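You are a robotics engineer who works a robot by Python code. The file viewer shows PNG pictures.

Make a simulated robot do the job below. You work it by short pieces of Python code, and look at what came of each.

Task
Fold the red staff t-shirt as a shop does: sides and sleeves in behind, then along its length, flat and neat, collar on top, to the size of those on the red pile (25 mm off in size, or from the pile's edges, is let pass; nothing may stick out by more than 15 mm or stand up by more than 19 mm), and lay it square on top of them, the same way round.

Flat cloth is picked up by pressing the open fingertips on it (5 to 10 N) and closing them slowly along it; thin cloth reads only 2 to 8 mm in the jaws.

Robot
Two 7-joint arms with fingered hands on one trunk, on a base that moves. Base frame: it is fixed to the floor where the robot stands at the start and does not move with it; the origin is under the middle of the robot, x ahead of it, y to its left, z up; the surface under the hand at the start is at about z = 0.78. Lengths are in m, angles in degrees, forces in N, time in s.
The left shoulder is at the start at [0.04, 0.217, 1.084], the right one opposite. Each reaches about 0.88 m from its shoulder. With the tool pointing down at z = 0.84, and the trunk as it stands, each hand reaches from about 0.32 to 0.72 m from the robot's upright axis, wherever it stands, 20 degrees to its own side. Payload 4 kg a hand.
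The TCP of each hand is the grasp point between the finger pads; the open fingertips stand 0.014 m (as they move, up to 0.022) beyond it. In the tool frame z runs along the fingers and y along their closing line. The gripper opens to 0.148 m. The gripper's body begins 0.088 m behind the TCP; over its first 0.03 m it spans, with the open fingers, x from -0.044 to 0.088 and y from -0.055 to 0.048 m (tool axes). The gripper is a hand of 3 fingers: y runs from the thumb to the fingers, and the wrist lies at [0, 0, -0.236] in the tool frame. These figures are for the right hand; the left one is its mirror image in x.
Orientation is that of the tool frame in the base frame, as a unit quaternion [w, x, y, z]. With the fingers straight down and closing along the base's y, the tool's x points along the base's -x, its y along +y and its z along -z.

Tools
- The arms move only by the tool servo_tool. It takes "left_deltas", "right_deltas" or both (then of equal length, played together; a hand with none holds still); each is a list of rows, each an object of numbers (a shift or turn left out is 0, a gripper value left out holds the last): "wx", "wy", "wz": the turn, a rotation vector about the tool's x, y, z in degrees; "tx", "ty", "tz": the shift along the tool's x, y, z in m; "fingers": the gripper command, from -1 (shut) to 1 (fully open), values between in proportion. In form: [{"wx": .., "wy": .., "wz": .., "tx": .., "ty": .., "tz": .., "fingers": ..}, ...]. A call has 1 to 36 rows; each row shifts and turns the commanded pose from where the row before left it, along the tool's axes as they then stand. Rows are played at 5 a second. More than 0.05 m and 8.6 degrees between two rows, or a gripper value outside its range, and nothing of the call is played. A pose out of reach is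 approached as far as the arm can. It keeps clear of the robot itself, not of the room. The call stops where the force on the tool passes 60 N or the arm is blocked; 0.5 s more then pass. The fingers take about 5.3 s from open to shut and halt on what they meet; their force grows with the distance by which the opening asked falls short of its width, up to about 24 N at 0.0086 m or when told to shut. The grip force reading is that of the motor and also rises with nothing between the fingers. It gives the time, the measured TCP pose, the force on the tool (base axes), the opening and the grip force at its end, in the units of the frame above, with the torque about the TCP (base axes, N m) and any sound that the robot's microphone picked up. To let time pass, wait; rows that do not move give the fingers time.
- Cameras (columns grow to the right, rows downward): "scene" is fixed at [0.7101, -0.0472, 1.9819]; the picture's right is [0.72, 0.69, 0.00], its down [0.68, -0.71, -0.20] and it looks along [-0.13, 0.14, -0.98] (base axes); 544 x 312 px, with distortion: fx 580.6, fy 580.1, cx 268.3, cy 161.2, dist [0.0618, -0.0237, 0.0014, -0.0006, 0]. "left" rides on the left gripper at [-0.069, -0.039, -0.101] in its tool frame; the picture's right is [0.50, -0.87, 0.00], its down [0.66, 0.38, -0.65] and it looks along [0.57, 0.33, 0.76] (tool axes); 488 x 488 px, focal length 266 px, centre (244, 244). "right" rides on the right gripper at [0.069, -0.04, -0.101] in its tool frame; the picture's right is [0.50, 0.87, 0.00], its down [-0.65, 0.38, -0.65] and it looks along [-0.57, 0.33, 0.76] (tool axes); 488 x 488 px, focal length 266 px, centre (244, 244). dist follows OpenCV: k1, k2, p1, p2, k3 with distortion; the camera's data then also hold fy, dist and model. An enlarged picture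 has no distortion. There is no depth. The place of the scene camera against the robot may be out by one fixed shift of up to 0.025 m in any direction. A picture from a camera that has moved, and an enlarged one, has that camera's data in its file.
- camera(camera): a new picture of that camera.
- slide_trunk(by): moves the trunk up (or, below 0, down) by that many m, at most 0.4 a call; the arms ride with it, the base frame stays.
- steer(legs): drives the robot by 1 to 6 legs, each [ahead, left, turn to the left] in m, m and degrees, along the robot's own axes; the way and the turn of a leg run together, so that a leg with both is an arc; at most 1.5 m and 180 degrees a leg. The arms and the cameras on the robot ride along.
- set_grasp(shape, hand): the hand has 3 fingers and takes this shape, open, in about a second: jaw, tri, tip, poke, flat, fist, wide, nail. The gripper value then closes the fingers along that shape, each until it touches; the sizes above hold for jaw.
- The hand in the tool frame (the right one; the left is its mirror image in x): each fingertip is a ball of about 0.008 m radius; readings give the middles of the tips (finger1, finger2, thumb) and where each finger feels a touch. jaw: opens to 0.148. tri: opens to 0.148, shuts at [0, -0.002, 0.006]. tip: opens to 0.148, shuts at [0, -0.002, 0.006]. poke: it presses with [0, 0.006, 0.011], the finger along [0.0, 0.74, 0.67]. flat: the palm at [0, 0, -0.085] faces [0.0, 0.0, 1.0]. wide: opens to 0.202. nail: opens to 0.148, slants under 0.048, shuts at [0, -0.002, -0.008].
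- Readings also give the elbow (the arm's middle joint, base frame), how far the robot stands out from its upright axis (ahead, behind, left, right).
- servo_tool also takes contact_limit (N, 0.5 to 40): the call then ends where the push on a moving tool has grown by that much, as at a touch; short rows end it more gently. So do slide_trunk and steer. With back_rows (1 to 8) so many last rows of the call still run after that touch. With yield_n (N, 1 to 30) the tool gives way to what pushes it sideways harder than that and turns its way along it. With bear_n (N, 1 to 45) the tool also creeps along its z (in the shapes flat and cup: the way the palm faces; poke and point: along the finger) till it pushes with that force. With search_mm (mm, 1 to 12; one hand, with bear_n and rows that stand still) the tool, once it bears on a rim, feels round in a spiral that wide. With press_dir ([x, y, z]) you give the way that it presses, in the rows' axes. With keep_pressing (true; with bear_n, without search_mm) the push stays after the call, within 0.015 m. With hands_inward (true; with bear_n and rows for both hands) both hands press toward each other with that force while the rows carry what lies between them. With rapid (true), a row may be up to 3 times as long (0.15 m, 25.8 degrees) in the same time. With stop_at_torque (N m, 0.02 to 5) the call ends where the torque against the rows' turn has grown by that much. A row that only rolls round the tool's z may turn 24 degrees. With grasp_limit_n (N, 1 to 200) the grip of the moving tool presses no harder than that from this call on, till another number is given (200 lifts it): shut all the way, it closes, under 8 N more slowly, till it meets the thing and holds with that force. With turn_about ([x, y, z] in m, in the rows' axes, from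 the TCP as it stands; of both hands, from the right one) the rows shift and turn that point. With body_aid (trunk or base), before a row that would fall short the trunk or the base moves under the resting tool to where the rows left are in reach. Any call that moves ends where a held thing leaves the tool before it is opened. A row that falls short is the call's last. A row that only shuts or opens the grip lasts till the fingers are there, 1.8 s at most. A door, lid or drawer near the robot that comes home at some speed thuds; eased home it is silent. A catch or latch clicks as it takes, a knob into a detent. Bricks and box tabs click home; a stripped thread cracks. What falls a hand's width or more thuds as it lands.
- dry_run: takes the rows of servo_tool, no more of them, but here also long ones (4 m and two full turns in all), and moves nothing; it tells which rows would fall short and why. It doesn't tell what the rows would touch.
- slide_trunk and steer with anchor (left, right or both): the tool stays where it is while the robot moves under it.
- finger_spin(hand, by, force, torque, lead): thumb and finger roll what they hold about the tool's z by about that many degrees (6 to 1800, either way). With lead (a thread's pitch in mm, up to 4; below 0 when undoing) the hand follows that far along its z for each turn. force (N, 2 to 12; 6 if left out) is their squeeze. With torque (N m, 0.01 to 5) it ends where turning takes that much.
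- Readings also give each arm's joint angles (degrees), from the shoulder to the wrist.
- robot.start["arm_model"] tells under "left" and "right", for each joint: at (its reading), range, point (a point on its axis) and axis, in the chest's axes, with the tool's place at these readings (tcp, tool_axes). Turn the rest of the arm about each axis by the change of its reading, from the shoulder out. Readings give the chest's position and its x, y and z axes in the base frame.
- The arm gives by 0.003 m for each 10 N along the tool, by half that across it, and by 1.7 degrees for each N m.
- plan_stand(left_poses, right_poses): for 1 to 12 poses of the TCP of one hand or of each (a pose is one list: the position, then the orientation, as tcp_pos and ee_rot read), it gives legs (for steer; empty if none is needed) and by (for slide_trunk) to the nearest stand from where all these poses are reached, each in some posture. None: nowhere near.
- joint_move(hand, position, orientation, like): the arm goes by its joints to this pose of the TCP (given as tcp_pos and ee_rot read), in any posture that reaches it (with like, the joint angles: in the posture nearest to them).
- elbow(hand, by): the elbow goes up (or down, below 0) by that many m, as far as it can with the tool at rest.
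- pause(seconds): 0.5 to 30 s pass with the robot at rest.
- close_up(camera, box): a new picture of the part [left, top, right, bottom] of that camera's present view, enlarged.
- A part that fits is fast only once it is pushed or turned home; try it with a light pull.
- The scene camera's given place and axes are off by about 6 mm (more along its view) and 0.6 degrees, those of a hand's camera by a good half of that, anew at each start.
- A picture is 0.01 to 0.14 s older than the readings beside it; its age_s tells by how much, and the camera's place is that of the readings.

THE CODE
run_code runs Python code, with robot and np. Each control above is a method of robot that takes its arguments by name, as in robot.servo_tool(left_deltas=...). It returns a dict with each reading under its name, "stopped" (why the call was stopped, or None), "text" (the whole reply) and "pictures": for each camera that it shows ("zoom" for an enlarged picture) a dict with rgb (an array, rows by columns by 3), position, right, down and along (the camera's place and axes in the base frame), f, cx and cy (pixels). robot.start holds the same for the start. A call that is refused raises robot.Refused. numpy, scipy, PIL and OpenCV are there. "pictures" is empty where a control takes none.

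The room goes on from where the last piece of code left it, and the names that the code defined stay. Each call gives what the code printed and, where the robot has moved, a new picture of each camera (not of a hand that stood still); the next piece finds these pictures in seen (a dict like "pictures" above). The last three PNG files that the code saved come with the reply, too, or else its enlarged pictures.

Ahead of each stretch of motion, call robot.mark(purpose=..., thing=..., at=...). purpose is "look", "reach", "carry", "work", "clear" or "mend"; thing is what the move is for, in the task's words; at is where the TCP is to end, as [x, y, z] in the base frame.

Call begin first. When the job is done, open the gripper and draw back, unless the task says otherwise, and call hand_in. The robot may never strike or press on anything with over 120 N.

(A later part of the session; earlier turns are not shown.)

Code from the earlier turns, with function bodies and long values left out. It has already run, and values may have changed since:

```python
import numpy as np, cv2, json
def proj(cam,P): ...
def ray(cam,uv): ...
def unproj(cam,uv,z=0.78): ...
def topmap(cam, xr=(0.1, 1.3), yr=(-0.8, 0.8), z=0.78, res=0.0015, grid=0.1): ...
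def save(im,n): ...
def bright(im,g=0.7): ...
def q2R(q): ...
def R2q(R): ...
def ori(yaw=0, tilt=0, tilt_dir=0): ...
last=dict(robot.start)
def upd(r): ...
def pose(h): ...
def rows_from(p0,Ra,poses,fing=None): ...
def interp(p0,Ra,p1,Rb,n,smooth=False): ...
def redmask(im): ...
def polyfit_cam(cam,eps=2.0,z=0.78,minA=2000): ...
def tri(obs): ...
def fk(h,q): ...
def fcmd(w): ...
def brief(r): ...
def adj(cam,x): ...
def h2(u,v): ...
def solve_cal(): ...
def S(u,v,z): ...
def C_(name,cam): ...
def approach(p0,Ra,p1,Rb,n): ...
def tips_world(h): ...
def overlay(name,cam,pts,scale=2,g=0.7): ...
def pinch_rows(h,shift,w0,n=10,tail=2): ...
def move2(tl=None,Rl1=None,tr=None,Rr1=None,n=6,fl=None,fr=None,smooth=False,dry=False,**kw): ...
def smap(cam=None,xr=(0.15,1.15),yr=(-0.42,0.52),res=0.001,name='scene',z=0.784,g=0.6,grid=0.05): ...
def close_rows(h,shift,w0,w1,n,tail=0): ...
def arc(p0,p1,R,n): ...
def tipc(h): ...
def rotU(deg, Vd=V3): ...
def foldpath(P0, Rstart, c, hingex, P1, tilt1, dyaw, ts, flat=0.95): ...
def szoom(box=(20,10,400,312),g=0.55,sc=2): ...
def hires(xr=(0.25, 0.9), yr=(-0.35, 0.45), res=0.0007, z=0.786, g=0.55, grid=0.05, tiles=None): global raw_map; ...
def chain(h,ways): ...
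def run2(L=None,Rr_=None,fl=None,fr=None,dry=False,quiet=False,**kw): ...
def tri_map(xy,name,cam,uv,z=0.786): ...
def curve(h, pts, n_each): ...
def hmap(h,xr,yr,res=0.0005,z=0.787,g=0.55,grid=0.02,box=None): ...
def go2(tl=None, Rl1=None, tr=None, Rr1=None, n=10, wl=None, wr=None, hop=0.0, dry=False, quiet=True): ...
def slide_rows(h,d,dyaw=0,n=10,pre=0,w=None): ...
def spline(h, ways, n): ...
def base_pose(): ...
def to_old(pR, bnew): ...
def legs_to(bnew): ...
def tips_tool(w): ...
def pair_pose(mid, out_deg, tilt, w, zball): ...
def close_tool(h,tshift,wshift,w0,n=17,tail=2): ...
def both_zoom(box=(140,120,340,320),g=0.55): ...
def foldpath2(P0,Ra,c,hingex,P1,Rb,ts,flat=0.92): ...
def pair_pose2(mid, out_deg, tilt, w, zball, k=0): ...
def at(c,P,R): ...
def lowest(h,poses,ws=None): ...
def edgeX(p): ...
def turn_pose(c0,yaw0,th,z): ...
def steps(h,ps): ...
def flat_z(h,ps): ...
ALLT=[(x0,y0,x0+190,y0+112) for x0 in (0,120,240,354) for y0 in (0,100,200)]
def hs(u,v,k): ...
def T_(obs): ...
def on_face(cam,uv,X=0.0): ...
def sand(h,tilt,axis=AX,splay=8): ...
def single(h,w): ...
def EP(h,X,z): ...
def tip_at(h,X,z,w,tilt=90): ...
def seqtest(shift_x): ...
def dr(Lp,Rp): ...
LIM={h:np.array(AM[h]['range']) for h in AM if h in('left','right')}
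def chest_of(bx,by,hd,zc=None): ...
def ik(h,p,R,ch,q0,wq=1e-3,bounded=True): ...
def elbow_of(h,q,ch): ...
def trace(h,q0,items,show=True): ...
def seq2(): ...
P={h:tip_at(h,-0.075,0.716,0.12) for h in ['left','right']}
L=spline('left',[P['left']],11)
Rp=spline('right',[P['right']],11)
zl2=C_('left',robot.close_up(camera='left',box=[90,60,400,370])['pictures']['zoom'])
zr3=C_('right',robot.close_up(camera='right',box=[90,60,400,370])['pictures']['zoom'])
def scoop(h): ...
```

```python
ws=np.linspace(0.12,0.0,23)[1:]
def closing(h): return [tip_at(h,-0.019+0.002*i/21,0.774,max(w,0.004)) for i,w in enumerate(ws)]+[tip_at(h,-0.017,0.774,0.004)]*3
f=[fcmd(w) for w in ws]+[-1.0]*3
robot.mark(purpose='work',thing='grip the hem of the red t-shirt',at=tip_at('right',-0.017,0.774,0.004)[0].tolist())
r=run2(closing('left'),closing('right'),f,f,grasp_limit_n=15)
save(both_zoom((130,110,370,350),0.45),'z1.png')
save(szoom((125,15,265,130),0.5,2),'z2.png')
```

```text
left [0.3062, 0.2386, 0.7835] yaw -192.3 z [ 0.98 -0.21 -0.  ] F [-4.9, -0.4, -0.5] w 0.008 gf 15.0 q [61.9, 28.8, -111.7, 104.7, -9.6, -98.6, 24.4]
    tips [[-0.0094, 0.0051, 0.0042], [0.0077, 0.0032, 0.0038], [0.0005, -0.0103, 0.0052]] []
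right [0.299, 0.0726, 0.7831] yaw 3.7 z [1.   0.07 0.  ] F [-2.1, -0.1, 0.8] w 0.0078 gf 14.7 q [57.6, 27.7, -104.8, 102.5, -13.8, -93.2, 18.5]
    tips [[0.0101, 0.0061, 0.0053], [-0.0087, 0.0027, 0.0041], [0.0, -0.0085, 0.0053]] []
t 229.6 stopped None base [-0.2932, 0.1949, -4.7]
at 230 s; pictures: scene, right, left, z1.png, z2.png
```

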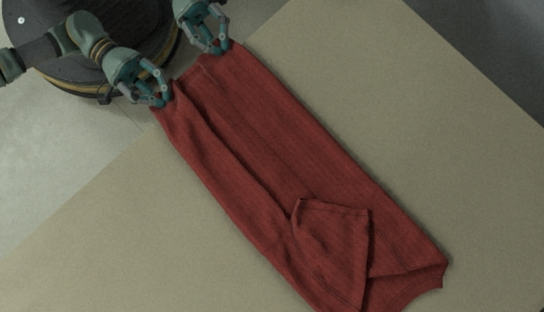

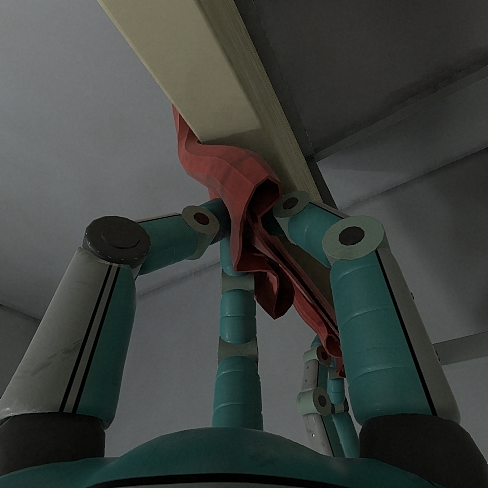

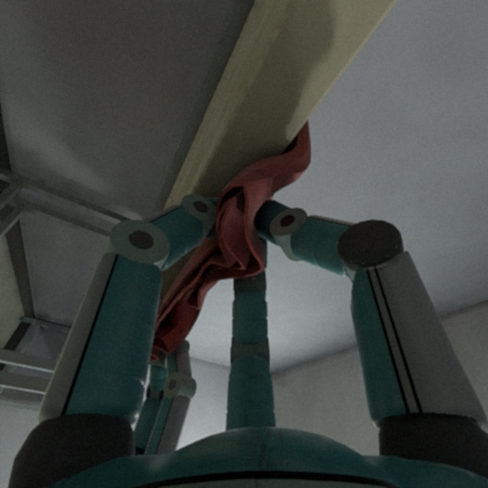

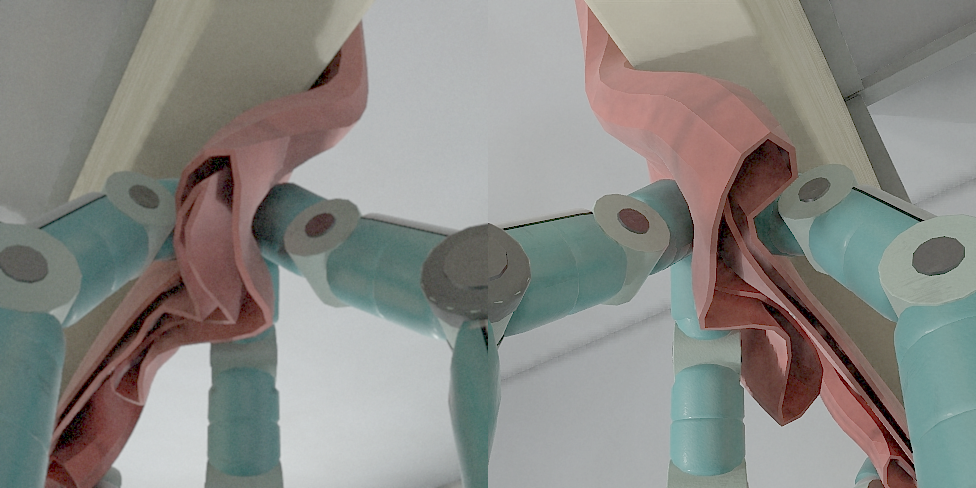

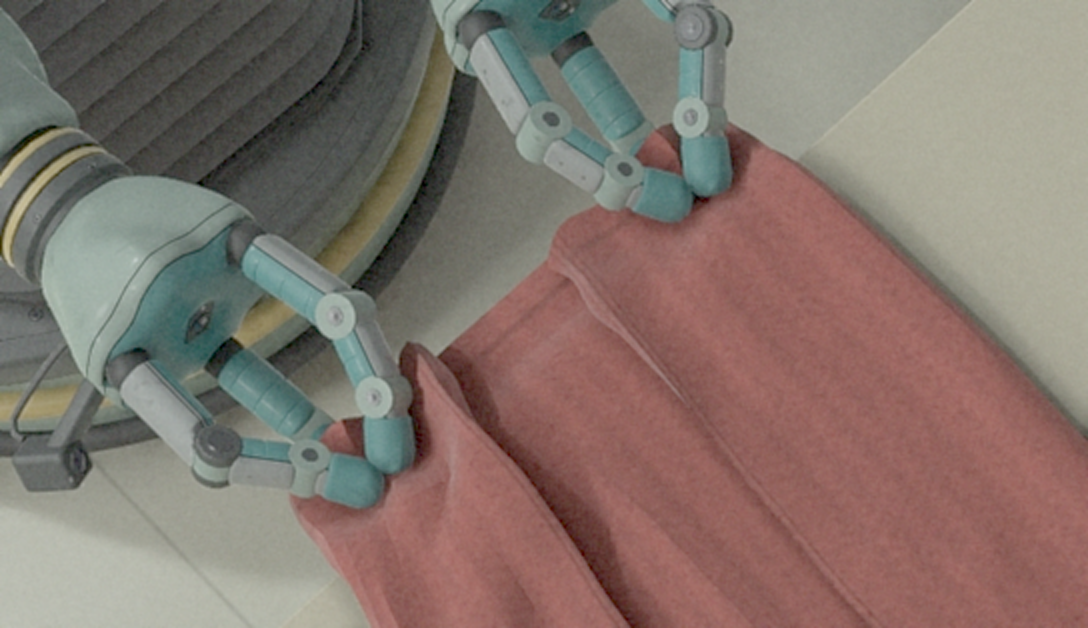

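```python
def tcp_at(h,X,z,tilt,dy=0):
    R=sand(h,tilt); return (EP(h,X,z)+[0,dy,0]-R.apply([0,0,0.005]),R)
sp={'left':0.002,'right':-0.002}
L=spline('left',[tcp_at('left',-0.05,0.82,74,0.002),tcp_at('left',-0.11,0.90,50,0.002),tcp_at('left',-0.165,0.985,28,0.002)],18)
Rp=spline('right',[tcp_at('right',-0.05,0.82,74,-0.001),tcp_at('right',-0.11,0.90,50,-0.001),tcp_at('right',-0.165,0.985,28,-0.001)],18)
print(steps('left',L),steps('right',Rp)); t=dr(L,Rp); print(t)
if t.startswith('every'):
    robot.mark(purpose='work',thing='fold the red t-shirt along its length',at=Rp[-1][0].tolist())
    r=run2(L,Rp)
    save(hires(xr=(0.15,0.85),yr=(-0.15,0.45),tiles=ALLT),'m1.png')
```

```text
(np.float64(0.0174), np.float64(4.0)) (np.float64(0.0175), np.float64(4.0))
every row is in reach
left [0.1621, 0.2511, 0.9888] yaw -213.9 z [ 0.46 -0.17 -0.87] F [-0.6, -0.9, -0.5] w 0.0078 gf 15.0 q [105.7, 35.3, -83.5, 131.4, 115.0, -107.1, 9.9]
    tips [[-0.0099, 0.005, 0.0048], [0.0077, 0.0032, 0.0038], [-0.0004, -0.0089, 0.0052]] []
right [0.1562, 0.0807, 0.9899] yaw 26.3 z [ 0.47  0.1  -0.88] F [-0.5, 0.2, -0.8] w 0.0078 gf 14.7 q [101.5, 32.2, -78.6, 128.5, 117.1, -113.0, 10.3]
    tips [[0.0101, 0.0061, 0.0053], [-0.0066, 0.0038, 0.0041], [0.0003, -0.008, 0.004]] []
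t 233.8 stopped None base [-0.2932, 0.1949, -4.7]
at 234 s; pictures: scene, right, left, m1.png
```

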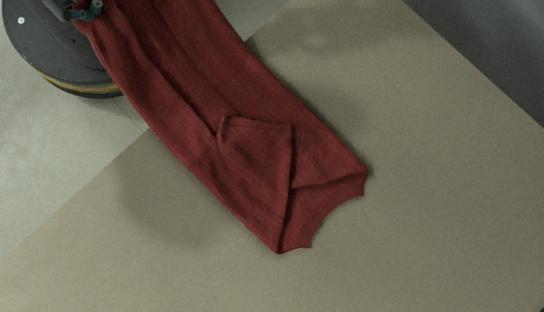

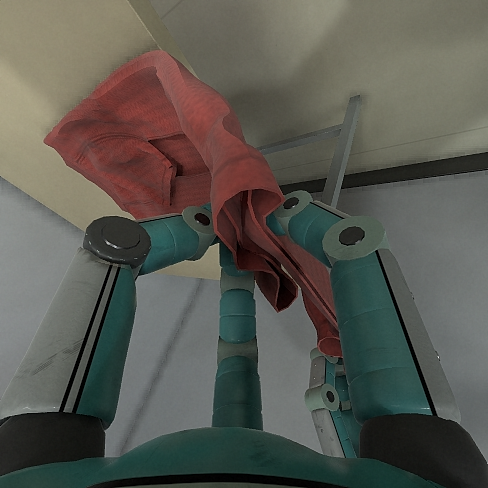

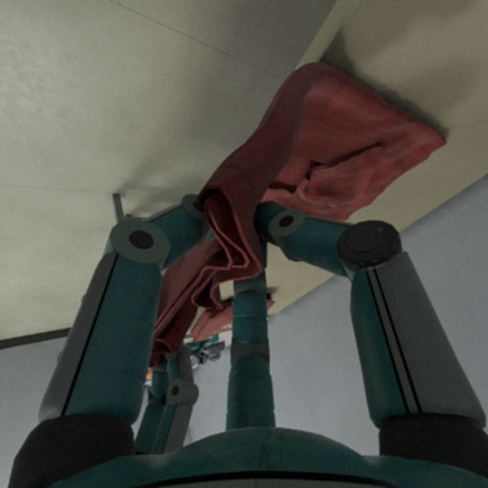

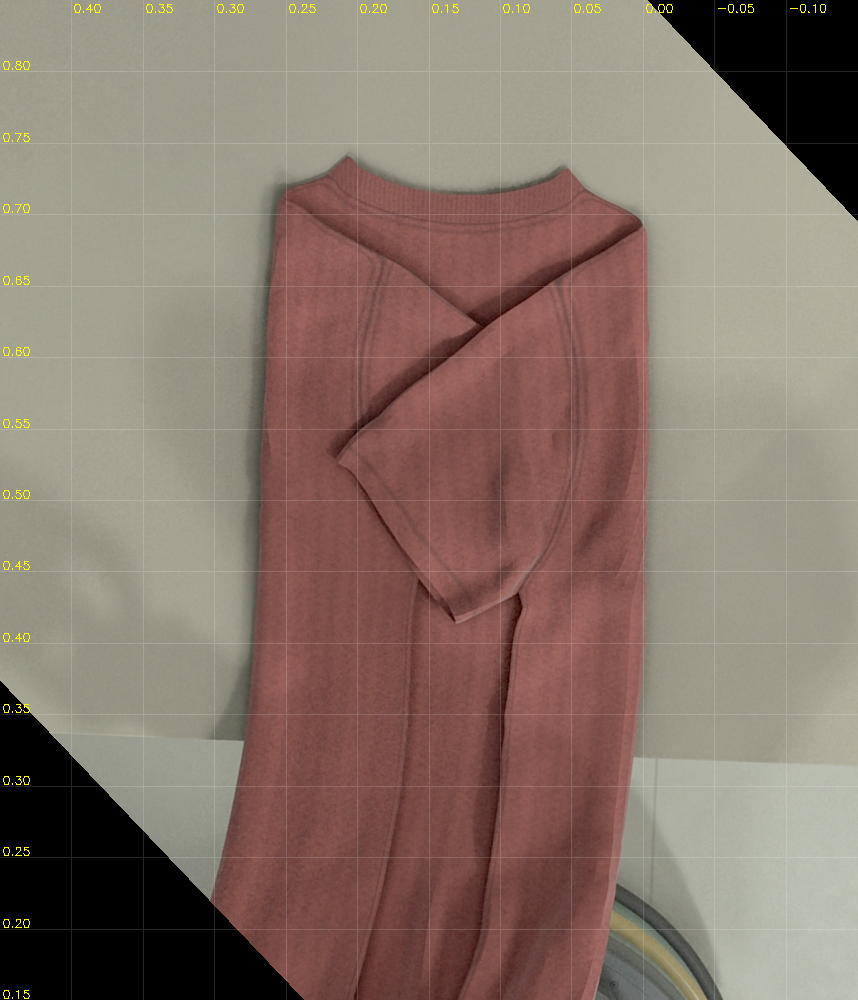

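```python
L=spline('left',[tcp_at('left',-0.186,1.012,22,0.002),tcp_at('left',-0.13,1.03,6,0.002)],8)
Rp=spline('right',[tcp_at('right',-0.186,1.012,22,-0.001),tcp_at('right',-0.13,1.03,6,-0.001)],8)
t=dr(L,Rp); print(t)
if t.startswith('every'):
    robot.mark(purpose='work',thing='fold the red t-shirt along its length',at=[0.64,0.045,0.82])
    r=run2(L,Rp,quiet=True)
    save(hires(xr=(0.15,0.85),yr=(-0.15,0.45),tiles=ALLT,res=0.001),'m1.png')
    if not r['stopped']:
        b=base_pose(); r=upd(robot.steer(legs=legs_to(np.array([0.088,b[1]-0.028,b[2]])))); brief(r)
    save(hires(xr=(0.15,0.85),yr=(-0.15,0.45),tiles=ALLT),'m2.png')
```

```text
every row is in reach
left [0.5739, 0.2193, 1.0337] yaw -214.9 z [ 0.09 -0.15 -0.99] F [-0.5, 0.2, -0.4] w 0.0076 gf 14.8 q [110.0, 30.3, -84.4, 99.9, 143.7, -113.2, -10.4]
    tips [[-0.0099, 0.005, 0.0048], [0.0077, 0.0032, 0.0038], [-0.0004, -0.0089, 0.0052]] []
right [0.566, 0.0486, 1.0345] yaw 26.6 z [ 0.12  0.14 -0.98] F [-0.7, 0.4, -0.3] w 0.0074 gf 14.9 q [105.8, 27.3, -78.4, 97.5, 143.6, -119.0, -7.4]
    tips [[0.01, 0.0062, 0.0049], [-0.0077, 0.0013, 0.0045], [0.0003, -0.008, 0.004]] []
t 240.1 stopped None base [0.0801, 0.1679, -4.8]
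at 242 s; pictures: scene, right, left, m1.png, m2.png
```

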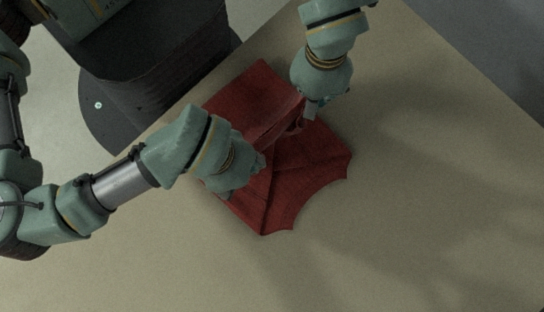

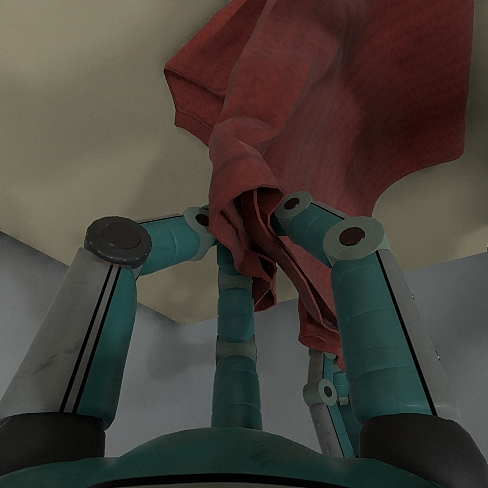

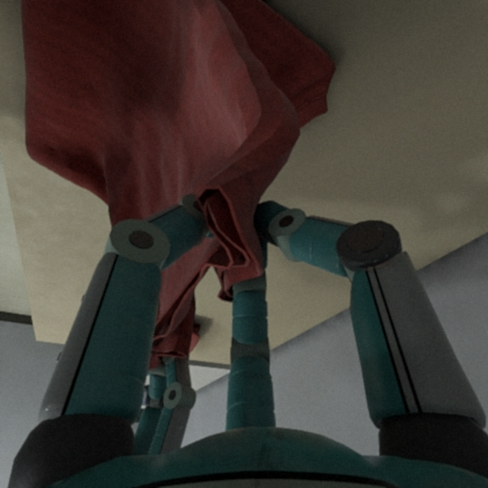

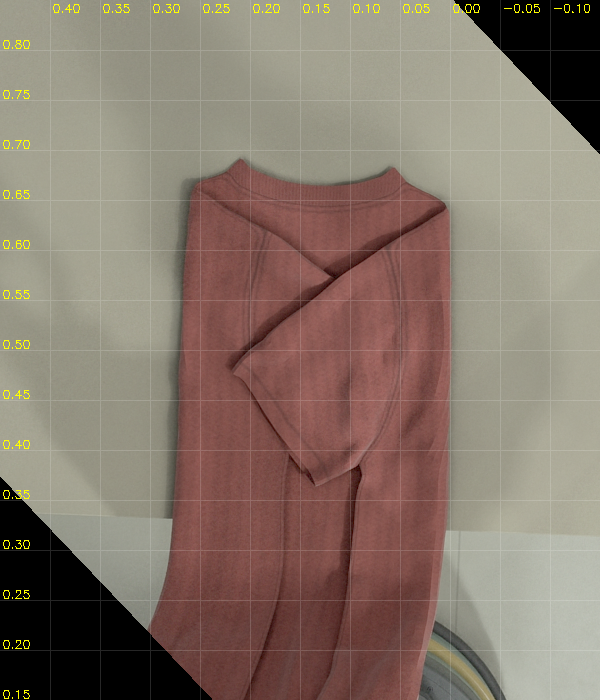

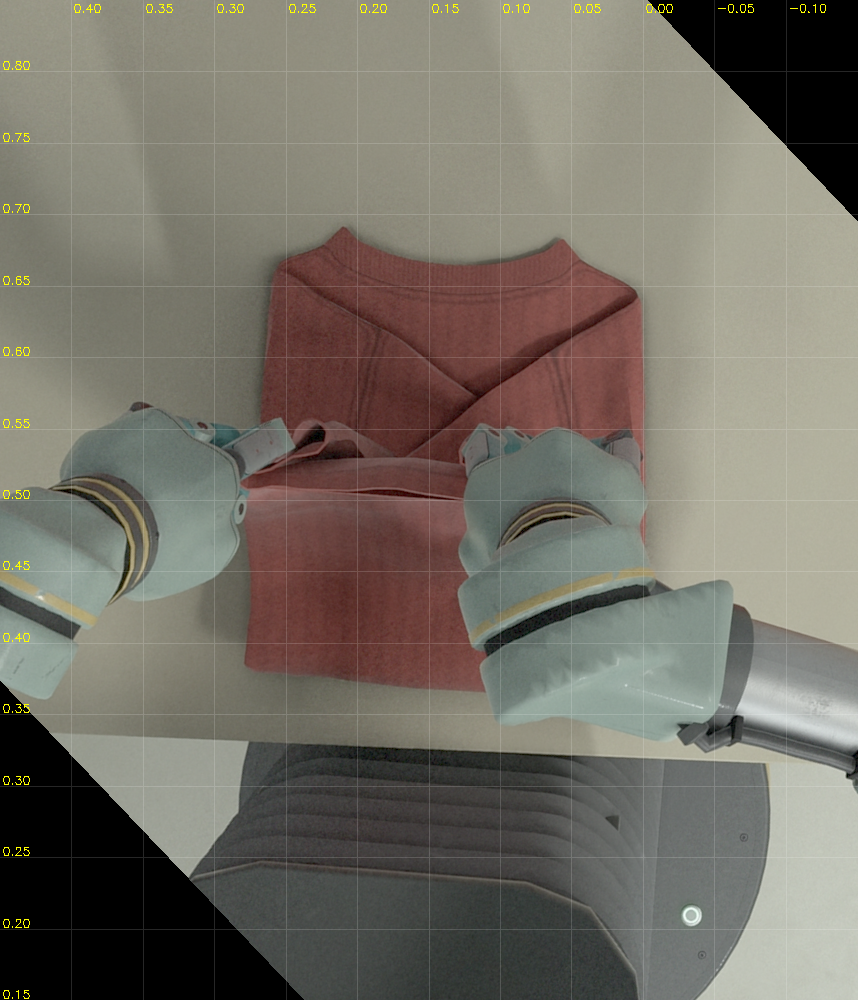

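```python
import time
brief(last)
save(szoom(),'a.png')
cs=[robot.camera(camera=h)['pictures'][h] for h in ['left','right']]
save(np.hstack([bright(c['rgb']) for c in cs]),'b.png')
save(hires((0.25,0.85),(-0.15,0.45),0.0008),'c.png')
```

```text
left [0.5739, 0.2193, 1.0337] yaw -214.9 z [ 0.09 -0.15 -0.99] F [-0.5, 0.2, -0.4] w 0.0076 gf 14.8 q [110.0, 30.3, -84.4, 99.9, 143.7, -113.2, -10.4]
    tips [[-0.0099, 0.005, 0.0048], [0.0077, 0.0032, 0.0038], [-0.0004, -0.0089, 0.0052]] [('left_touch', [[-0.0393, 0.0279, 0.0151], None, None])]
right [0.566, 0.0486, 1.0345] yaw 26.6 z [ 0.12  0.14 -0.98] F [-0.7, 0.4, -0.3] w 0.0074 gf 14.9 q [105.8, 27.3, -78.4, 97.5, 143.6, -119.0, -7.4]
    tips [[0.01, 0.0062, 0.0049], [-0.0077, 0.0013, 0.0045], [0.0003, -0.008, 0.004]] []
t 240.1 stopped None base [0.0801, 0.1679, -4.8]
at 246 s; pictures: a.png, b.png, c.png
```

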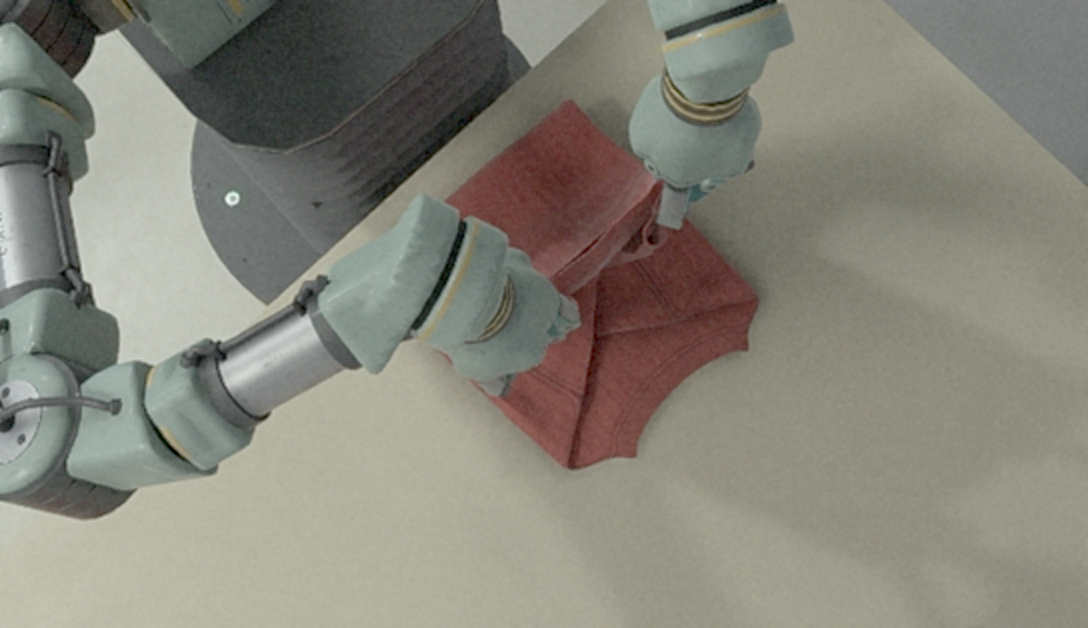

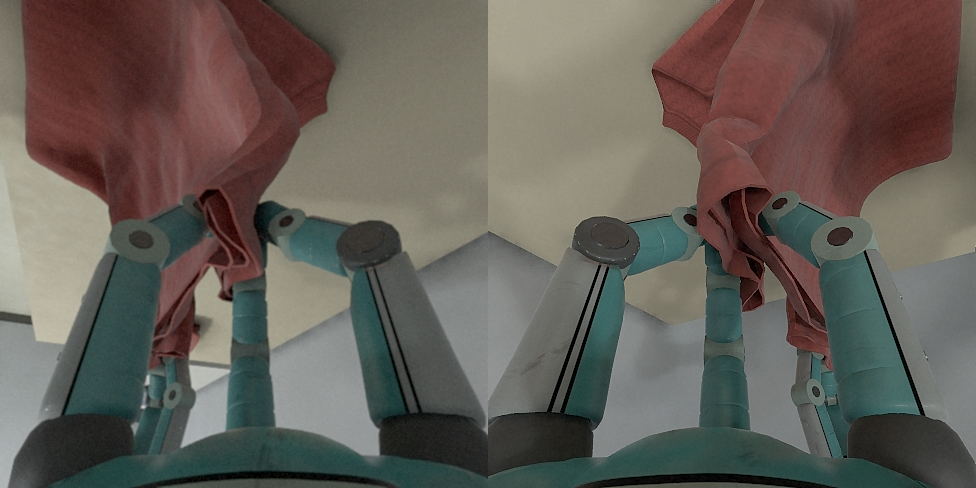

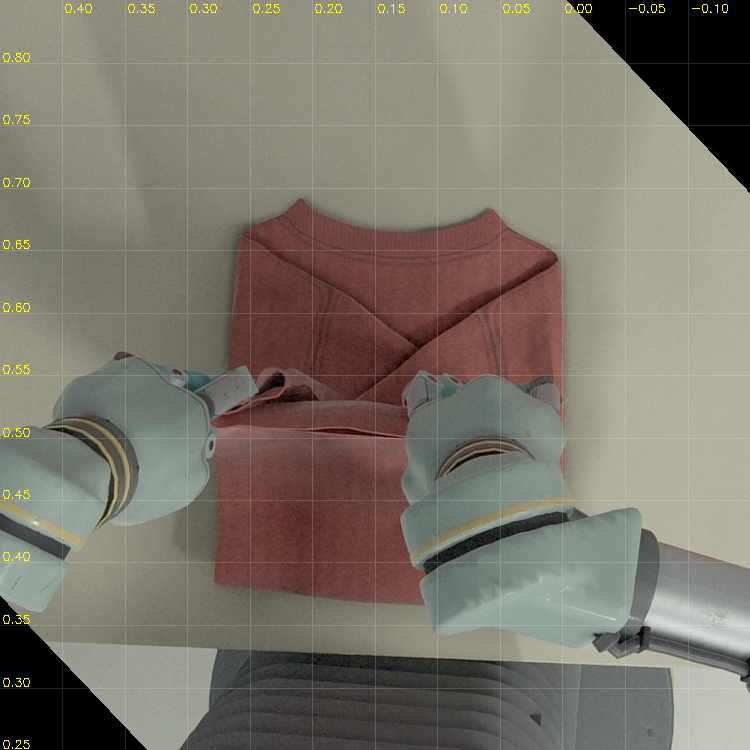

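```python
import os,glob
print(sorted(glob.glob('*.png'))[:80])
def sidemap(cam,y0,xr=(0.28,0.75),zr=(0.74,1.08),res=0.0007,slope=-0.05):
    xs=np.arange(xr[0],xr[1],res); zs=np.arange(zr[1],zr[0],-res)
    Z,X=np.meshgrid(zs,xs,indexing='ij'); P=np.stack([X,y0+slope*(X-0.5),Z],-1)
    uv=proj(cam,P).astype(np.float32); im=np.ascontiguousarray(bright(cv2.remap(cam['rgb'],uv[...,0],uv[...,1],cv2.INTER_CUBIC),0.6))
    for gx in np.arange(np.ceil(xr[0]/0.05)*0.05,xr[1],0.05):
        c=int((gx-xr[0])/res); cv2.line(im,(c,0),(c,im.shape[0]),(255,255,255),1); cv2.putText(im,'%.2f'%gx,(c+2,12),cv2.FONT_HERSHEY_SIMPLEX,0.4,(255,255,0),1)
    for gz in np.arange(np.ceil(zr[0]/0.05)*0.05,zr[1],0.05):
        r=int((zr[1]-gz)/res); cv2.line(im,(0,r),(im.shape[1],r),(255,255,255),1); cv2.putText(im,'%.2f'%gz,(2,r-2),cv2.FONT_HERSHEY_SIMPLEX,0.4,(255,255,0),1)
    return im
cl,cr=C_('left',cs[0]),C_('right',cs[1])
print(cl['position'],cr['position'])
save(np.hstack([sidemap(cl,0.008),sidemap(cr,0.268)]),'a.png')
save(np.hstack([bright(topmap(c,(0.25,0.8),(-0.1,0.4),0.786,0.0008,0.05),0.6) for c in (cl,cr)]),'b.png')
```

```text
['a.png', 'b.png', 'c.png', 'm1.png', 'm2.png', 'map_left.png', 'map_right.png', 'map_scene.png', 'pre.png', 'z1.png', 'z2.png', 'z3.png', 'zb.png', 'zh.png', 'zp.png']
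[0.52909865 0.3041455  1.12099399] [ 0.50959605 -0.02943836  1.11939011]
at 246 s; pictures: a.png, b.png
```

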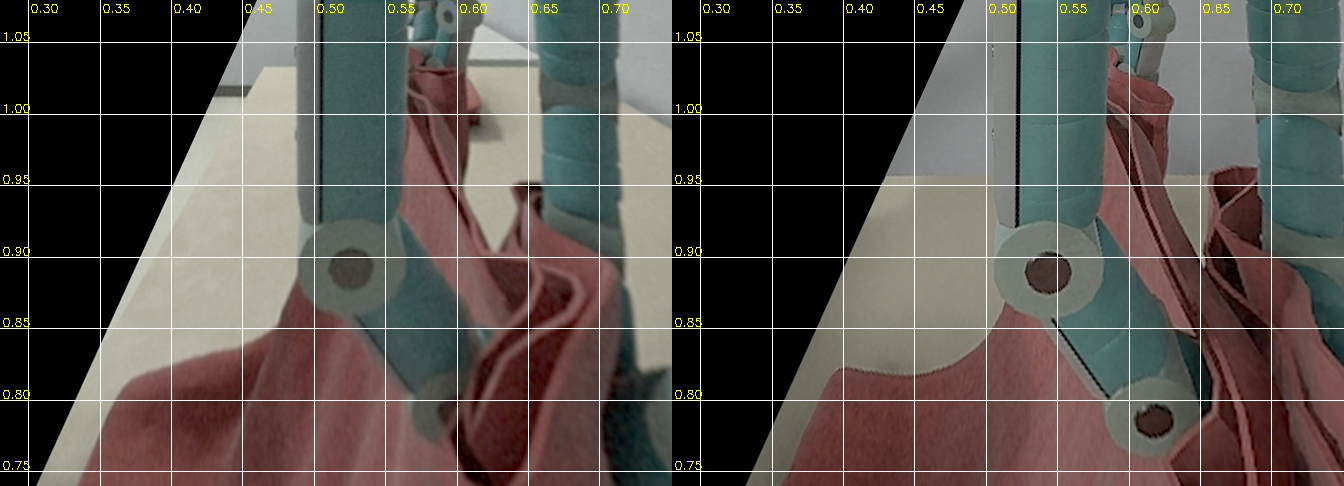

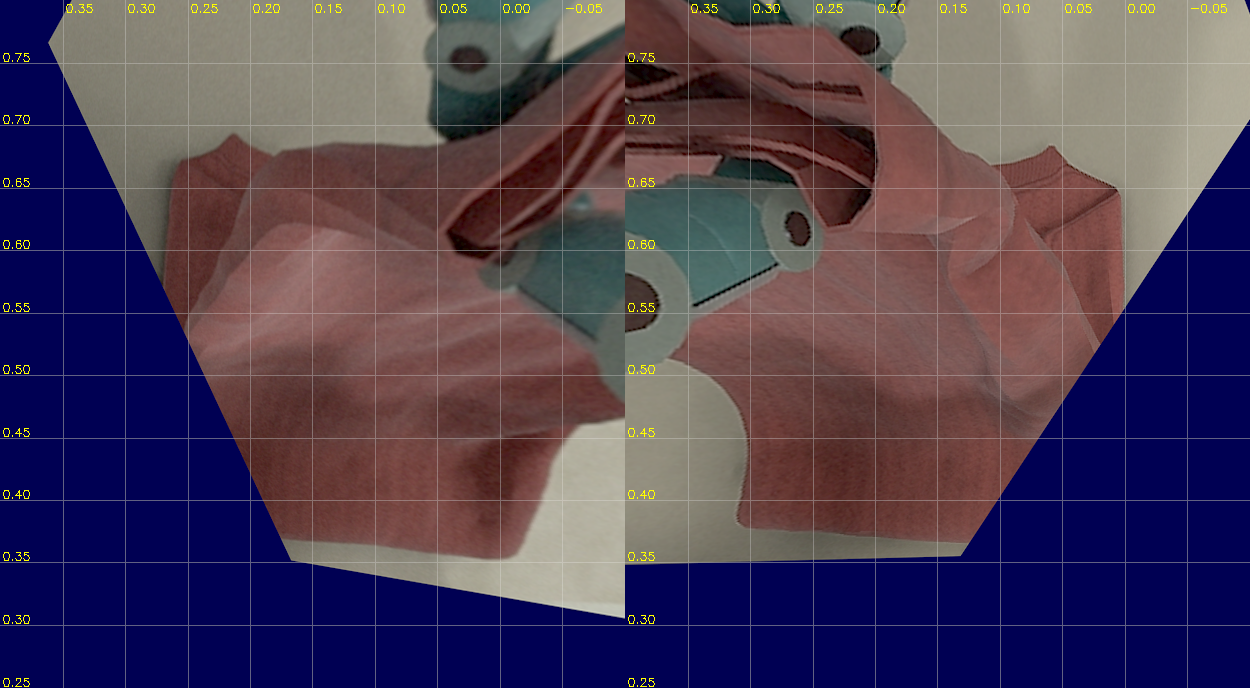

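```python
print(LIM)
print({k:v for k,v in last.items() if 'stand' in k or 'chest' in k or 'elbow' in k or 'trunk' in k})
b=last['robot x, y, heading']
ch=chest_of(*b)
for h in ['left','right']:
    q0=np.array(last[h+'_joint angles'])
    for X,z in [(0.13,1.12),(0.10,1.12),(0.07,1.09),(0.04,1.08)]:
        for tilt in [0,15,30,45,60]:
            p,R=tcp_at(h,X,z,tilt)
            q,e=ik(h,p,R,ch,q0,wq=2e-3)
            print(h,X,z,tilt,np.round(q),'e%.2f'%e,np.round(elbow_of(h,q,ch),2))
```

```text
{'left': array([[ -66.,  170.],
       [ -23.,  147.],
       [-147.,  147.],
       [   2.,  144.],
       [-164.,  164.],
       [-164.,  164.],
       [-172.,  172.]]), 'right': array([[ -66.,  170.],
       [ -23.,  147.],
       [-147.,  147.],
       [   2.,  144.],
       [-164.,  164.],
       [-164.,  164.],
       [-172.,  172.]])}
{'left_elbow': [0.459, 0.511, 1.201], 'right_elbow': [0.412, -0.22, 1.183], 'trunk travel left (down, up)': [-0.255, 0.251], 'stands out': [0.53, 0.28, 0.44, 0.43], 'chest position': [0.0854, 0.1666, 1.0844], 'chest axes': [[0.9964, -0.0843, -0.0055], [0.0843, 0.9964, -0.0001], [0.0055, -0.0004, 1.0]]}
left 0.13 1.12 0 [ 131.   33.  -94.  108.  164. -107.   -8.] e0.71 [0.39 0.53 1.3 ]
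left 0.13 1.12 15 [ 128.   34.  -82.  118.  153. -110.    4.] e0.00 [0.4  0.54 1.29]
left 0.13 1.12 30 [ 129.   35.  -80.  130.  140. -108.   13.] e0.00 [0.39 0.54 1.29]
left 0.13 1.12 45 [ 131.   33.  -79.  142.  129. -111.   25.] e0.00 [0.39 0.54 1.3 ]
left 0.13 1.12 60 [ 130.   28.  -77.  144.  129. -123.   37.] e3.19 [0.4  0.5  1.31]
left 0.1 1.12 0 [ 134.   34.  -94.  114.  164. -103.   -6.] e1.02 [0.38 0.54 1.31]
left 0.1 1.12 15 [ 131.   34.  -82.  123.  155. -108.    7.] e0.00 [0.39 0.54 1.3 ]
left 0.1 1.12 30 [ 133.   34.  -79.  134.  143. -106.   16.] e0.00 [0.38 0.54 1.31]
left 0.1 1.12 45 [ 136.   32.  -79.  144.  134. -108.   28.] e0.53 [0.37 0.53 1.33]
left 0.1 1.12 60 [ 132.   24.  -74.  144.  139. -127.   43.] e4.18 [0.39 0.48 1.33]
left 0.07 1.09 0 [ 127.   35.  -85.  121.  164. -106.    5.] e0.00 [0.4  0.54 1.28]
left 0.07 1.09 15 [ 130.   35.  -81.  131.  152. -103.   12.] e0.00 [0.39 0.54 1.29]
left 0.07 1.09 30 [ 134.   33.  -79.  142.  142. -102.   23.] e0.00 [0.38 0.54 1.31]
left 0.07 1.09 45 [ 135.   27.  -76.  144.  141. -111.   34.] e3.02 [0.38 0.5  1.33]
left 0.07 1.09 60 [ 134.   18.  -73.  144.  147. -129.   53.] e6.46 [0.39 0.44 1.34]
left 0.04 1.08 0 [ 127.   35.  -82.  127.  164. -103.    9.] e0.00 [0.4  0.54 1.28]
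left 0.04 1.08 15 [ 132.   34.  -79.  137.  153. -100.   16.] e0.00 [0.38 0.54 1.3 ]
left 0.04 1.08 30 [ 137.   31.  -78.  144.  145. -100.   26.] e1.02 [0.37 0.52 1.33]
left 0.04 1.08 45 [ 134.   23.  -71.  144.  149. -116.   42.] e4.41 [0.39 0.47 1.34]
left 0.04 1.08 60 [ 138.   12.  -72.  144.  153. -128.   60.] e7.62 [0.37 0.41 1.36]
right 0.13 1.12 0 [ 129.   30.  -91.  105.  164. -109.   -8.] e0.54 [ 0.34 -0.23  1.3 ]
right 0.13 1.12 15 [ 123.   31.  -77.  116.  153. -115.    7.] e0.00 [ 0.36 -0.23  1.27]
right 0.13 1.12 30 [ 124.   31.  -75.  128.  141. -114.   15.] e0.00 [ 0.35 -0.24  1.28]
right 0.13 1.12 45 [ 126.   30.  -75.  140.  130. -116.   27.] e0.00 [ 0.35 -0.23  1.29]
right 0.13 1.12 60 [ 134.   26.  -84.  144.  120. -113.   33.] e2.54 [ 0.33 -0.21  1.33]
right 0.1 1.12 0 [ 132.   31.  -91.  111.  164. -105.   -6.] e0.81 [ 0.33 -0.23  1.31]
right 0.1 1.12 15 [ 126.   31.  -77.  120.  155. -113.   10.] e0.00 [ 0.35 -0.24  1.29]
right 0.1 1.12 30 [ 128.   31.  -74.  132.  144. -112.   19.] e0.00 [ 0.34 -0.24  1.3 ]
right 0.1 1.12 45 [ 131.   29.  -74.  144.  133. -114.   32.] e0.00 [ 0.33 -0.22  1.31]
right 0.1 1.12 60 [ 142.   24.  -86.  144.  125. -107.   33.] e3.58 [ 0.3  -0.19  1.36]
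right 0.07 1.09 0 [ 122.   31.  -79.  119.  164. -111.    9.] e0.00 [ 0.36 -0.24  1.27]
right 0.07 1.09 15 [ 125.   32.  -76.  129.  152. -108.   16.] e0.00 [ 0.35 -0.24  1.28]
right 0.07 1.09 30 [ 128.   30.  -74.  140.  142. -108.   26.] e0.00 [ 0.34 -0.23  1.3 ]
right 0.07 1.09 45 [ 138.   26.  -82.  144.  133. -103.   29.] e2.42 [ 0.31 -0.2   1.34]
right 0.07 1.09 60 [ 147.   18.  -89.  144.  129. -102.   36.] e5.85 [ 0.28 -0.15  1.39]
right 0.04 1.08 0 [ 122.   32.  -78.  125.  163. -107.   12.] e0.00 [ 0.36 -0.24  1.27]
right 0.04 1.08 15 [ 127.   31.  -75.  135.  153. -105.   20.] e0.00 [ 0.34 -0.24  1.29]
right 0.04 1.08 30 [ 133.   29.  -75.  144.  143. -103.   29.] e0.43 [ 0.33 -0.22  1.32]
right 0.04 1.08 45 [145.  23. -85. 144. 137. -96.  29.] e3.83 [ 0.28 -0.18  1.37]
right 0.04 1.08 60 [157.  13. -92. 144. 131. -92.  35.] e7.04 [ 0.23 -0.12  1.42]
at 246 s; pictures: none, as the robot has not moved
```

```python
def simstrip(P0,path,Lg=0.022,mu=0.5,ds=0.015,speed=0.1,snap=None):
    P=P0.copy(); N=len(P); V=np.zeros_like(P); dt=0.001; g=9.81; B=g*Lg**3
    out=[]
    cur=P[-1].copy()
    for tgt in path:
        tgt=np.array(tgt); n=int(max(np.linalg.norm(tgt-cur)/speed,0.3)/dt)
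        for k in range(n):
            e=cur+(tgt-cur)*(k+1)/n
            D=P[2:]-2*P[1:-1]+P[:-2]; F=np.zeros_like(P); F[2:]-=D; F[1:-1]+=2*D; F[:-2]-=D
            V+=dt*(F*B/ds**4+[0,-g]); V*=1-6*dt
            Q=P+dt*V; Q[-1]=e
            w=np.ones(N); w[-1]=0
            for it in range(2):
                d=Q[1:]-Q[:-1]; l=np.linalg.norm(d,axis=1); u=d/l[:,None]; c=l-ds
                ab=np.zeros((3,N-1)); ab[1]=w[1:]+w[:-1]+1e-4; off=-w[1:-1]*np.sum(u[1:]*u[:-1],1); ab[0,1:]=off; ab[2,:-1]=off
                lam=solve_banded((1,1),ab,c); dQ=np.zeros_like(Q); dQ[:-1]+=lam[:,None]*u; dQ[1:]-=lam[:,None]*u; Q+=w[:,None]*dQ
                pen=np.maximum(-Q[:,1],0); Q[:,1]+=pen
                dx=Q[:,0]-P[:,0]; Q[:,0]-=np.sign(dx)*np.minimum(np.abs(dx),mu*pen)
            V=(Q-P)/dt; P=Q
        cur=tgt; out.append(P.copy())
    return out
from scipy.linalg import solve_banded
def initstrip(Ltot=0.68,ds=0.015):
    # collar at x=0.687, fold 0.375, pinch (0.57,0.25)
    pts=[(0.687,0),(0.392,0)]+[(0.392-0.017*np.sin(a),0.017-0.017*np.cos(a)) for a in np.linspace(0.3,np.pi,8)]+[(0.44,0.02),(0.48,0.035),(0.52,0.09),(0.57,0.25)]
    pts=np.array(pts); s=np.r_[0,np.cumsum(np.linalg.norm(np.diff(pts,axis=0),axis=1))]; N=int(round(s[-1]/ds)); ss=np.linspace(0,s[-1],N+1)
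    return np.c_[np.interp(ss,s,pts[:,0]),np.interp(ss,s,pts[:,1])],s[-1]/N,s[-1]
def draw(curves,name):
    im=np.full((420,760,3),255,np.uint8)
    for gx in np.arange(0.25,0.8,0.05):
        c=int((gx-0.22)*1200); cv2.line(im,(c,0),(c,420),(220,220,220),1); cv2.putText(im,'%.2f'%gx,(c,12),0,0.4,(0,0,0),1)
    cols=[(255,0,0),(0,160,0),(0,0,255),(200,120,0),(150,0,150),(0,150,150),(0,0,0)]
    for i,P in enumerate(curves):
        cv2.polylines(im,[np.int32(np.c_[(P[:,0]-0.22)*1200,410-P[:,1]*1200])],False,cols[i%7],1,cv2.LINE_AA)
    return im
P0,ds,Lt=initstrip(); print(Lt,ds)
ims=[];t0=time.time()
for Lg in [0.018,0.028]:
    o=simstrip(P0,[(0.57,0.25),(0.47,0.30),(0.41,0.315),(0.385,0.275),(0.47,0.23),(0.56,0.13),(0.615,0.03)],Lg=Lg,ds=ds,speed=0.15)
    print(Lg,[ (round(P[:,0].min(),3),round(P[0,0],3)) for P in o],time.time()-t0)
    ims.append(draw(o,''))
save(np.vstack(ims),'a.png')
```

```text
0.6764148856435037 0.015031441903188971
0.018 [(np.float64(0.372), np.float64(0.688)), (np.float64(0.372), np.float64(0.688)), (np.float64(0.372), np.float64(0.688)), (np.float64(0.372), np.float64(0.688)), (np.float64(0.372), np.float64(0.688)), (np.float64(0.372), np.float64(0.688)), (np.float64(0.372), np.float64(0.688))] 0.5701406002044678
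0.028 [(np.float64(0.386), np.float64(0.687)), (np.float64(0.387), np.float64(0.687)), (np.float64(0.386), np.float64(0.687)), (np.float64(0.385), np.float64(0.687)), (np.float64(0.386), np.float64(0.687)), (np.float64(0.386), np.float64(0.687)), (np.float64(0.386), np.float64(0.687))] 1.1345536708831787
at 246 s; pictures: a.png
```

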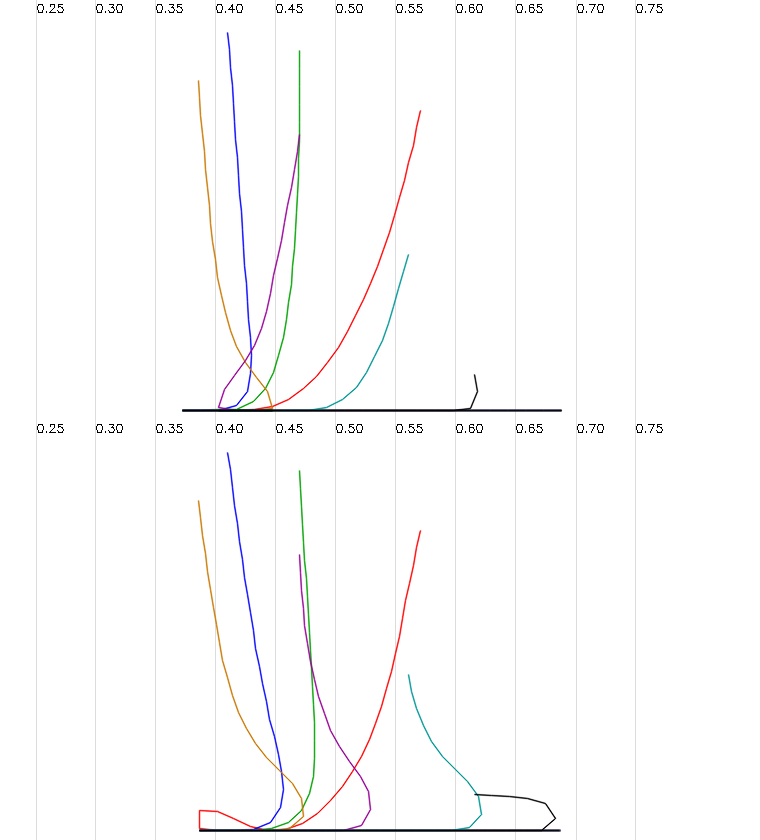

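```python
def simstrip(P0,path,Lg=0.022,mu=0.5,ds=0.015,speed=0.1):
    P=P0.copy(); N=len(P); V=np.zeros_like(P); dt=0.001; g=9.81; B=g*Lg**3
    out=[]; cur=P[-1].copy(); w=np.ones(N); w[-1]=0
    for tgt in path:
        tgt=np.array(tgt); n=int(max(np.linalg.norm(tgt-cur)/speed,0.3)/dt)
        for k in range(n):
            e=cur+(tgt-cur)*(k+1)/n
            d=P[1:]-P[:-1]; a=np.arctan2(d[:,1],d[:,0]); th=(np.diff(a)+np.pi)%(2*np.pi)-np.pi
            M=B*th/ds; T=np.zeros(N-1); T[1:]-=M; T[:-1]+=M
            nrm=np.c_[-np.sin(a),np.cos(a)]*(T/ds)[:,None]; F=np.zeros_like(P); F[1:]+=nrm; F[:-1]-=nrm
            V+=dt*(F/ds+[0,-g]); V*=1-5*dt
            Q=P+dt*V; Q[-1]=e
            for it in range(2):
                d=Q[1:]-Q[:-1]; l=np.linalg.norm(d,axis=1); u=d/l[:,None]; c=l-ds
                ab=np.zeros((3,N-1)); ab[1]=w[1:]+w[:-1]+1e-4; off=-w[1:-1]*np.sum(u[1:]*u[:-1],1); ab[0,1:]=off; ab[2,:-1]=off
                lam=solve_banded((1,1),ab,c); dQ=np.zeros_like(Q); dQ[:-1]+=lam[:,None]*u; dQ[1:]-=lam[:,None]*u; Q+=w[:,None]*dQ
                pen=np.maximum(-Q[:,1],0); Q[:,1]+=pen
                dx=Q[:,0]-P[:,0]; Q[:,0]-=np.sign(dx)*np.minimum(np.abs(dx),mu*pen)
            V=(Q-P)/dt; P=Q
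        cur=tgt; out.append(P.copy())
    return out
def draw(curves,name=''):
    im=np.full((480,760,3),255,np.uint8)
    for gx in np.arange(0.25,0.8,0.05):
        c=int((gx-0.22)*1200); cv2.line(im,(c,0),(c,480),(220,220,220),1); cv2.putText(im,'%.2f'%gx,(c,12),0,0.4,(0,0,0),1)
    cols=[(255,0,0),(0,160,0),(0,0,255),(200,120,0),(150,0,150),(0,150,150),(0,0,0)]
    for i,P in enumerate(curves):
        cv2.polylines(im,[np.int32(np.c_[(P[:,0]-0.22)*1200,470-P[:,1]*1200])],False,cols[i%7],1,cv2.LINE_AA)
    return im
ims=[]
for Lg in [0.018,0.028]:
    o=simstrip(P0,[(0.57,0.25),(0.48,0.335),(0.40,0.365),(0.355,0.31),(0.45,0.255),(0.55,0.15),(0.615,0.03)],Lg=Lg,ds=ds,speed=0.12)
    print(Lg,[ (round(float(P[:,0].min()),3),round(float(P[0,0]),3)) for P in o])
    ims.append(draw(o,''))
save(np.hstack(ims),'a.png')
```

```text
0.018 [(0.387, 0.687), (0.407, 0.687), (0.4, 0.687), (0.317, 0.687), (0.337, 0.687), (0.343, 0.688), (0.343, 0.688)]
0.028 [(0.402, 0.687), (0.419, 0.688), (0.362, 0.688), (0.314, 0.688), (0.315, 0.688), (0.347, 0.688), (0.347, 0.688)]
at 246 s; pictures: a.png
```

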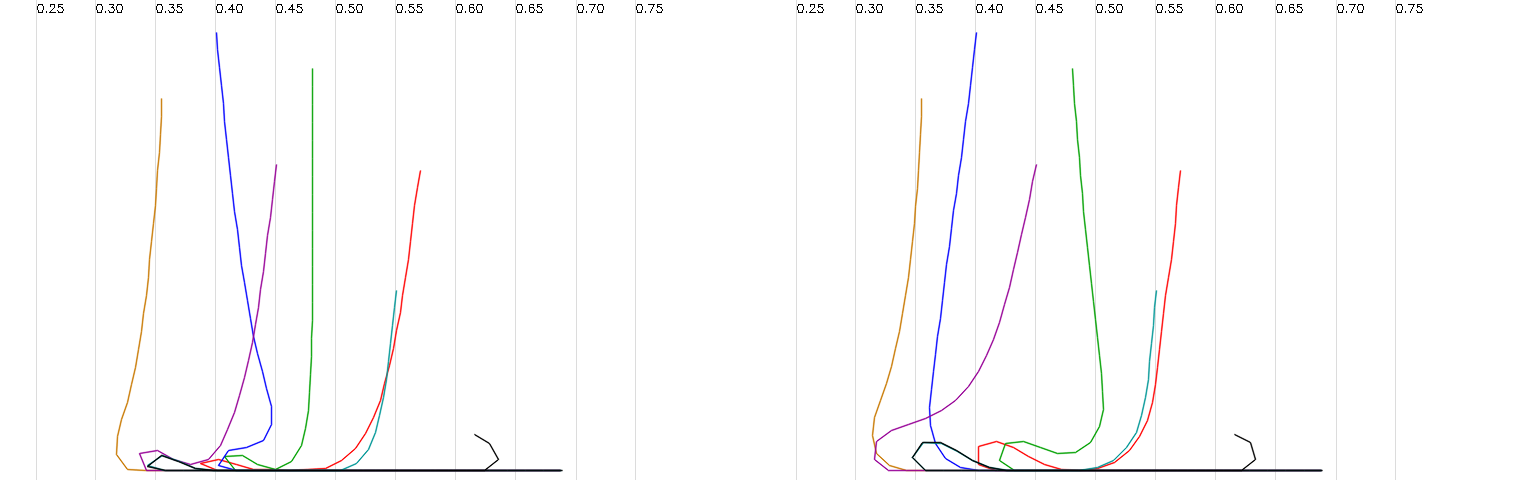

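```python
W=[(0.165,1.115,11),(0.085,1.155,15)]
Lp=spline('left',[tcp_at('left',X,z,t,-0.002) for X,z,t in W],14); Rp=spline('right',[tcp_at('right',X,z,t,-0.002) for X,z,t in W],14)
print(steps('left',Lp),steps('right',Rp),Lp[-1][0],Rp[-1][0]); t=dr(Lp,Rp); print(t)
if 'short' not in t or 'no row' in t.lower():
    robot.mark(purpose='mend',thing='hem of the red t-shirt (lay the fold anew)',at=[float(v) for v in Rp[-1][0]])
    r=run2(Lp,Rp)
    save(szoom(),'a.png')
    cs=[robot.camera(camera=h)['pictures'][h] for h in ['left','right']]
    cl,cr=C_('left',cs[0]),C_('right',cs[1])
    save(np.hstack([sidemap(cl,0.008,(0.22,0.7),(0.74,1.16)),sidemap(cr,0.268,(0.22,0.7),(0.74,1.16))]),'b.png')
```

```text
(np.float64(0.0174), np.float64(0.8)) (np.float64(0.0172), np.float64(0.8)) [0.41254311 0.22985426 1.15978263] [0.40580602 0.06246592 1.15978263]
every row is in reach
left [0.4113, 0.2302, 1.16] yaw -215.0 z [ 0.24 -0.16 -0.96] F [-0.8, -0.1, 0.0] w 0.0076 gf 15.1 q [137.5, 33.8, -81.9, 118.9, 162.4, -110.4, 6.6]
    tips [[-0.0099, 0.005, 0.0048], [0.0077, 0.0032, 0.0038], [-0.0004, -0.0089, 0.0052]] []
right [0.4043, 0.0624, 1.1603] yaw 26.9 z [ 0.26  0.12 -0.96] F [-0.1, -0.3, -1.0] w 0.0074 gf 14.7 q [132.3, 31.0, -76.3, 117.1, 162.3, -115.2, 10.3]
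    tips [[0.01, 0.0062, 0.0049], [-0.0077, 0.0013, 0.0045], [0.0003, -0.008, 0.004]] []
t 251.7 stopped None base [0.0801, 0.168, -4.8]
at 252 s; pictures: scene, right, left, a.png, b.png
```

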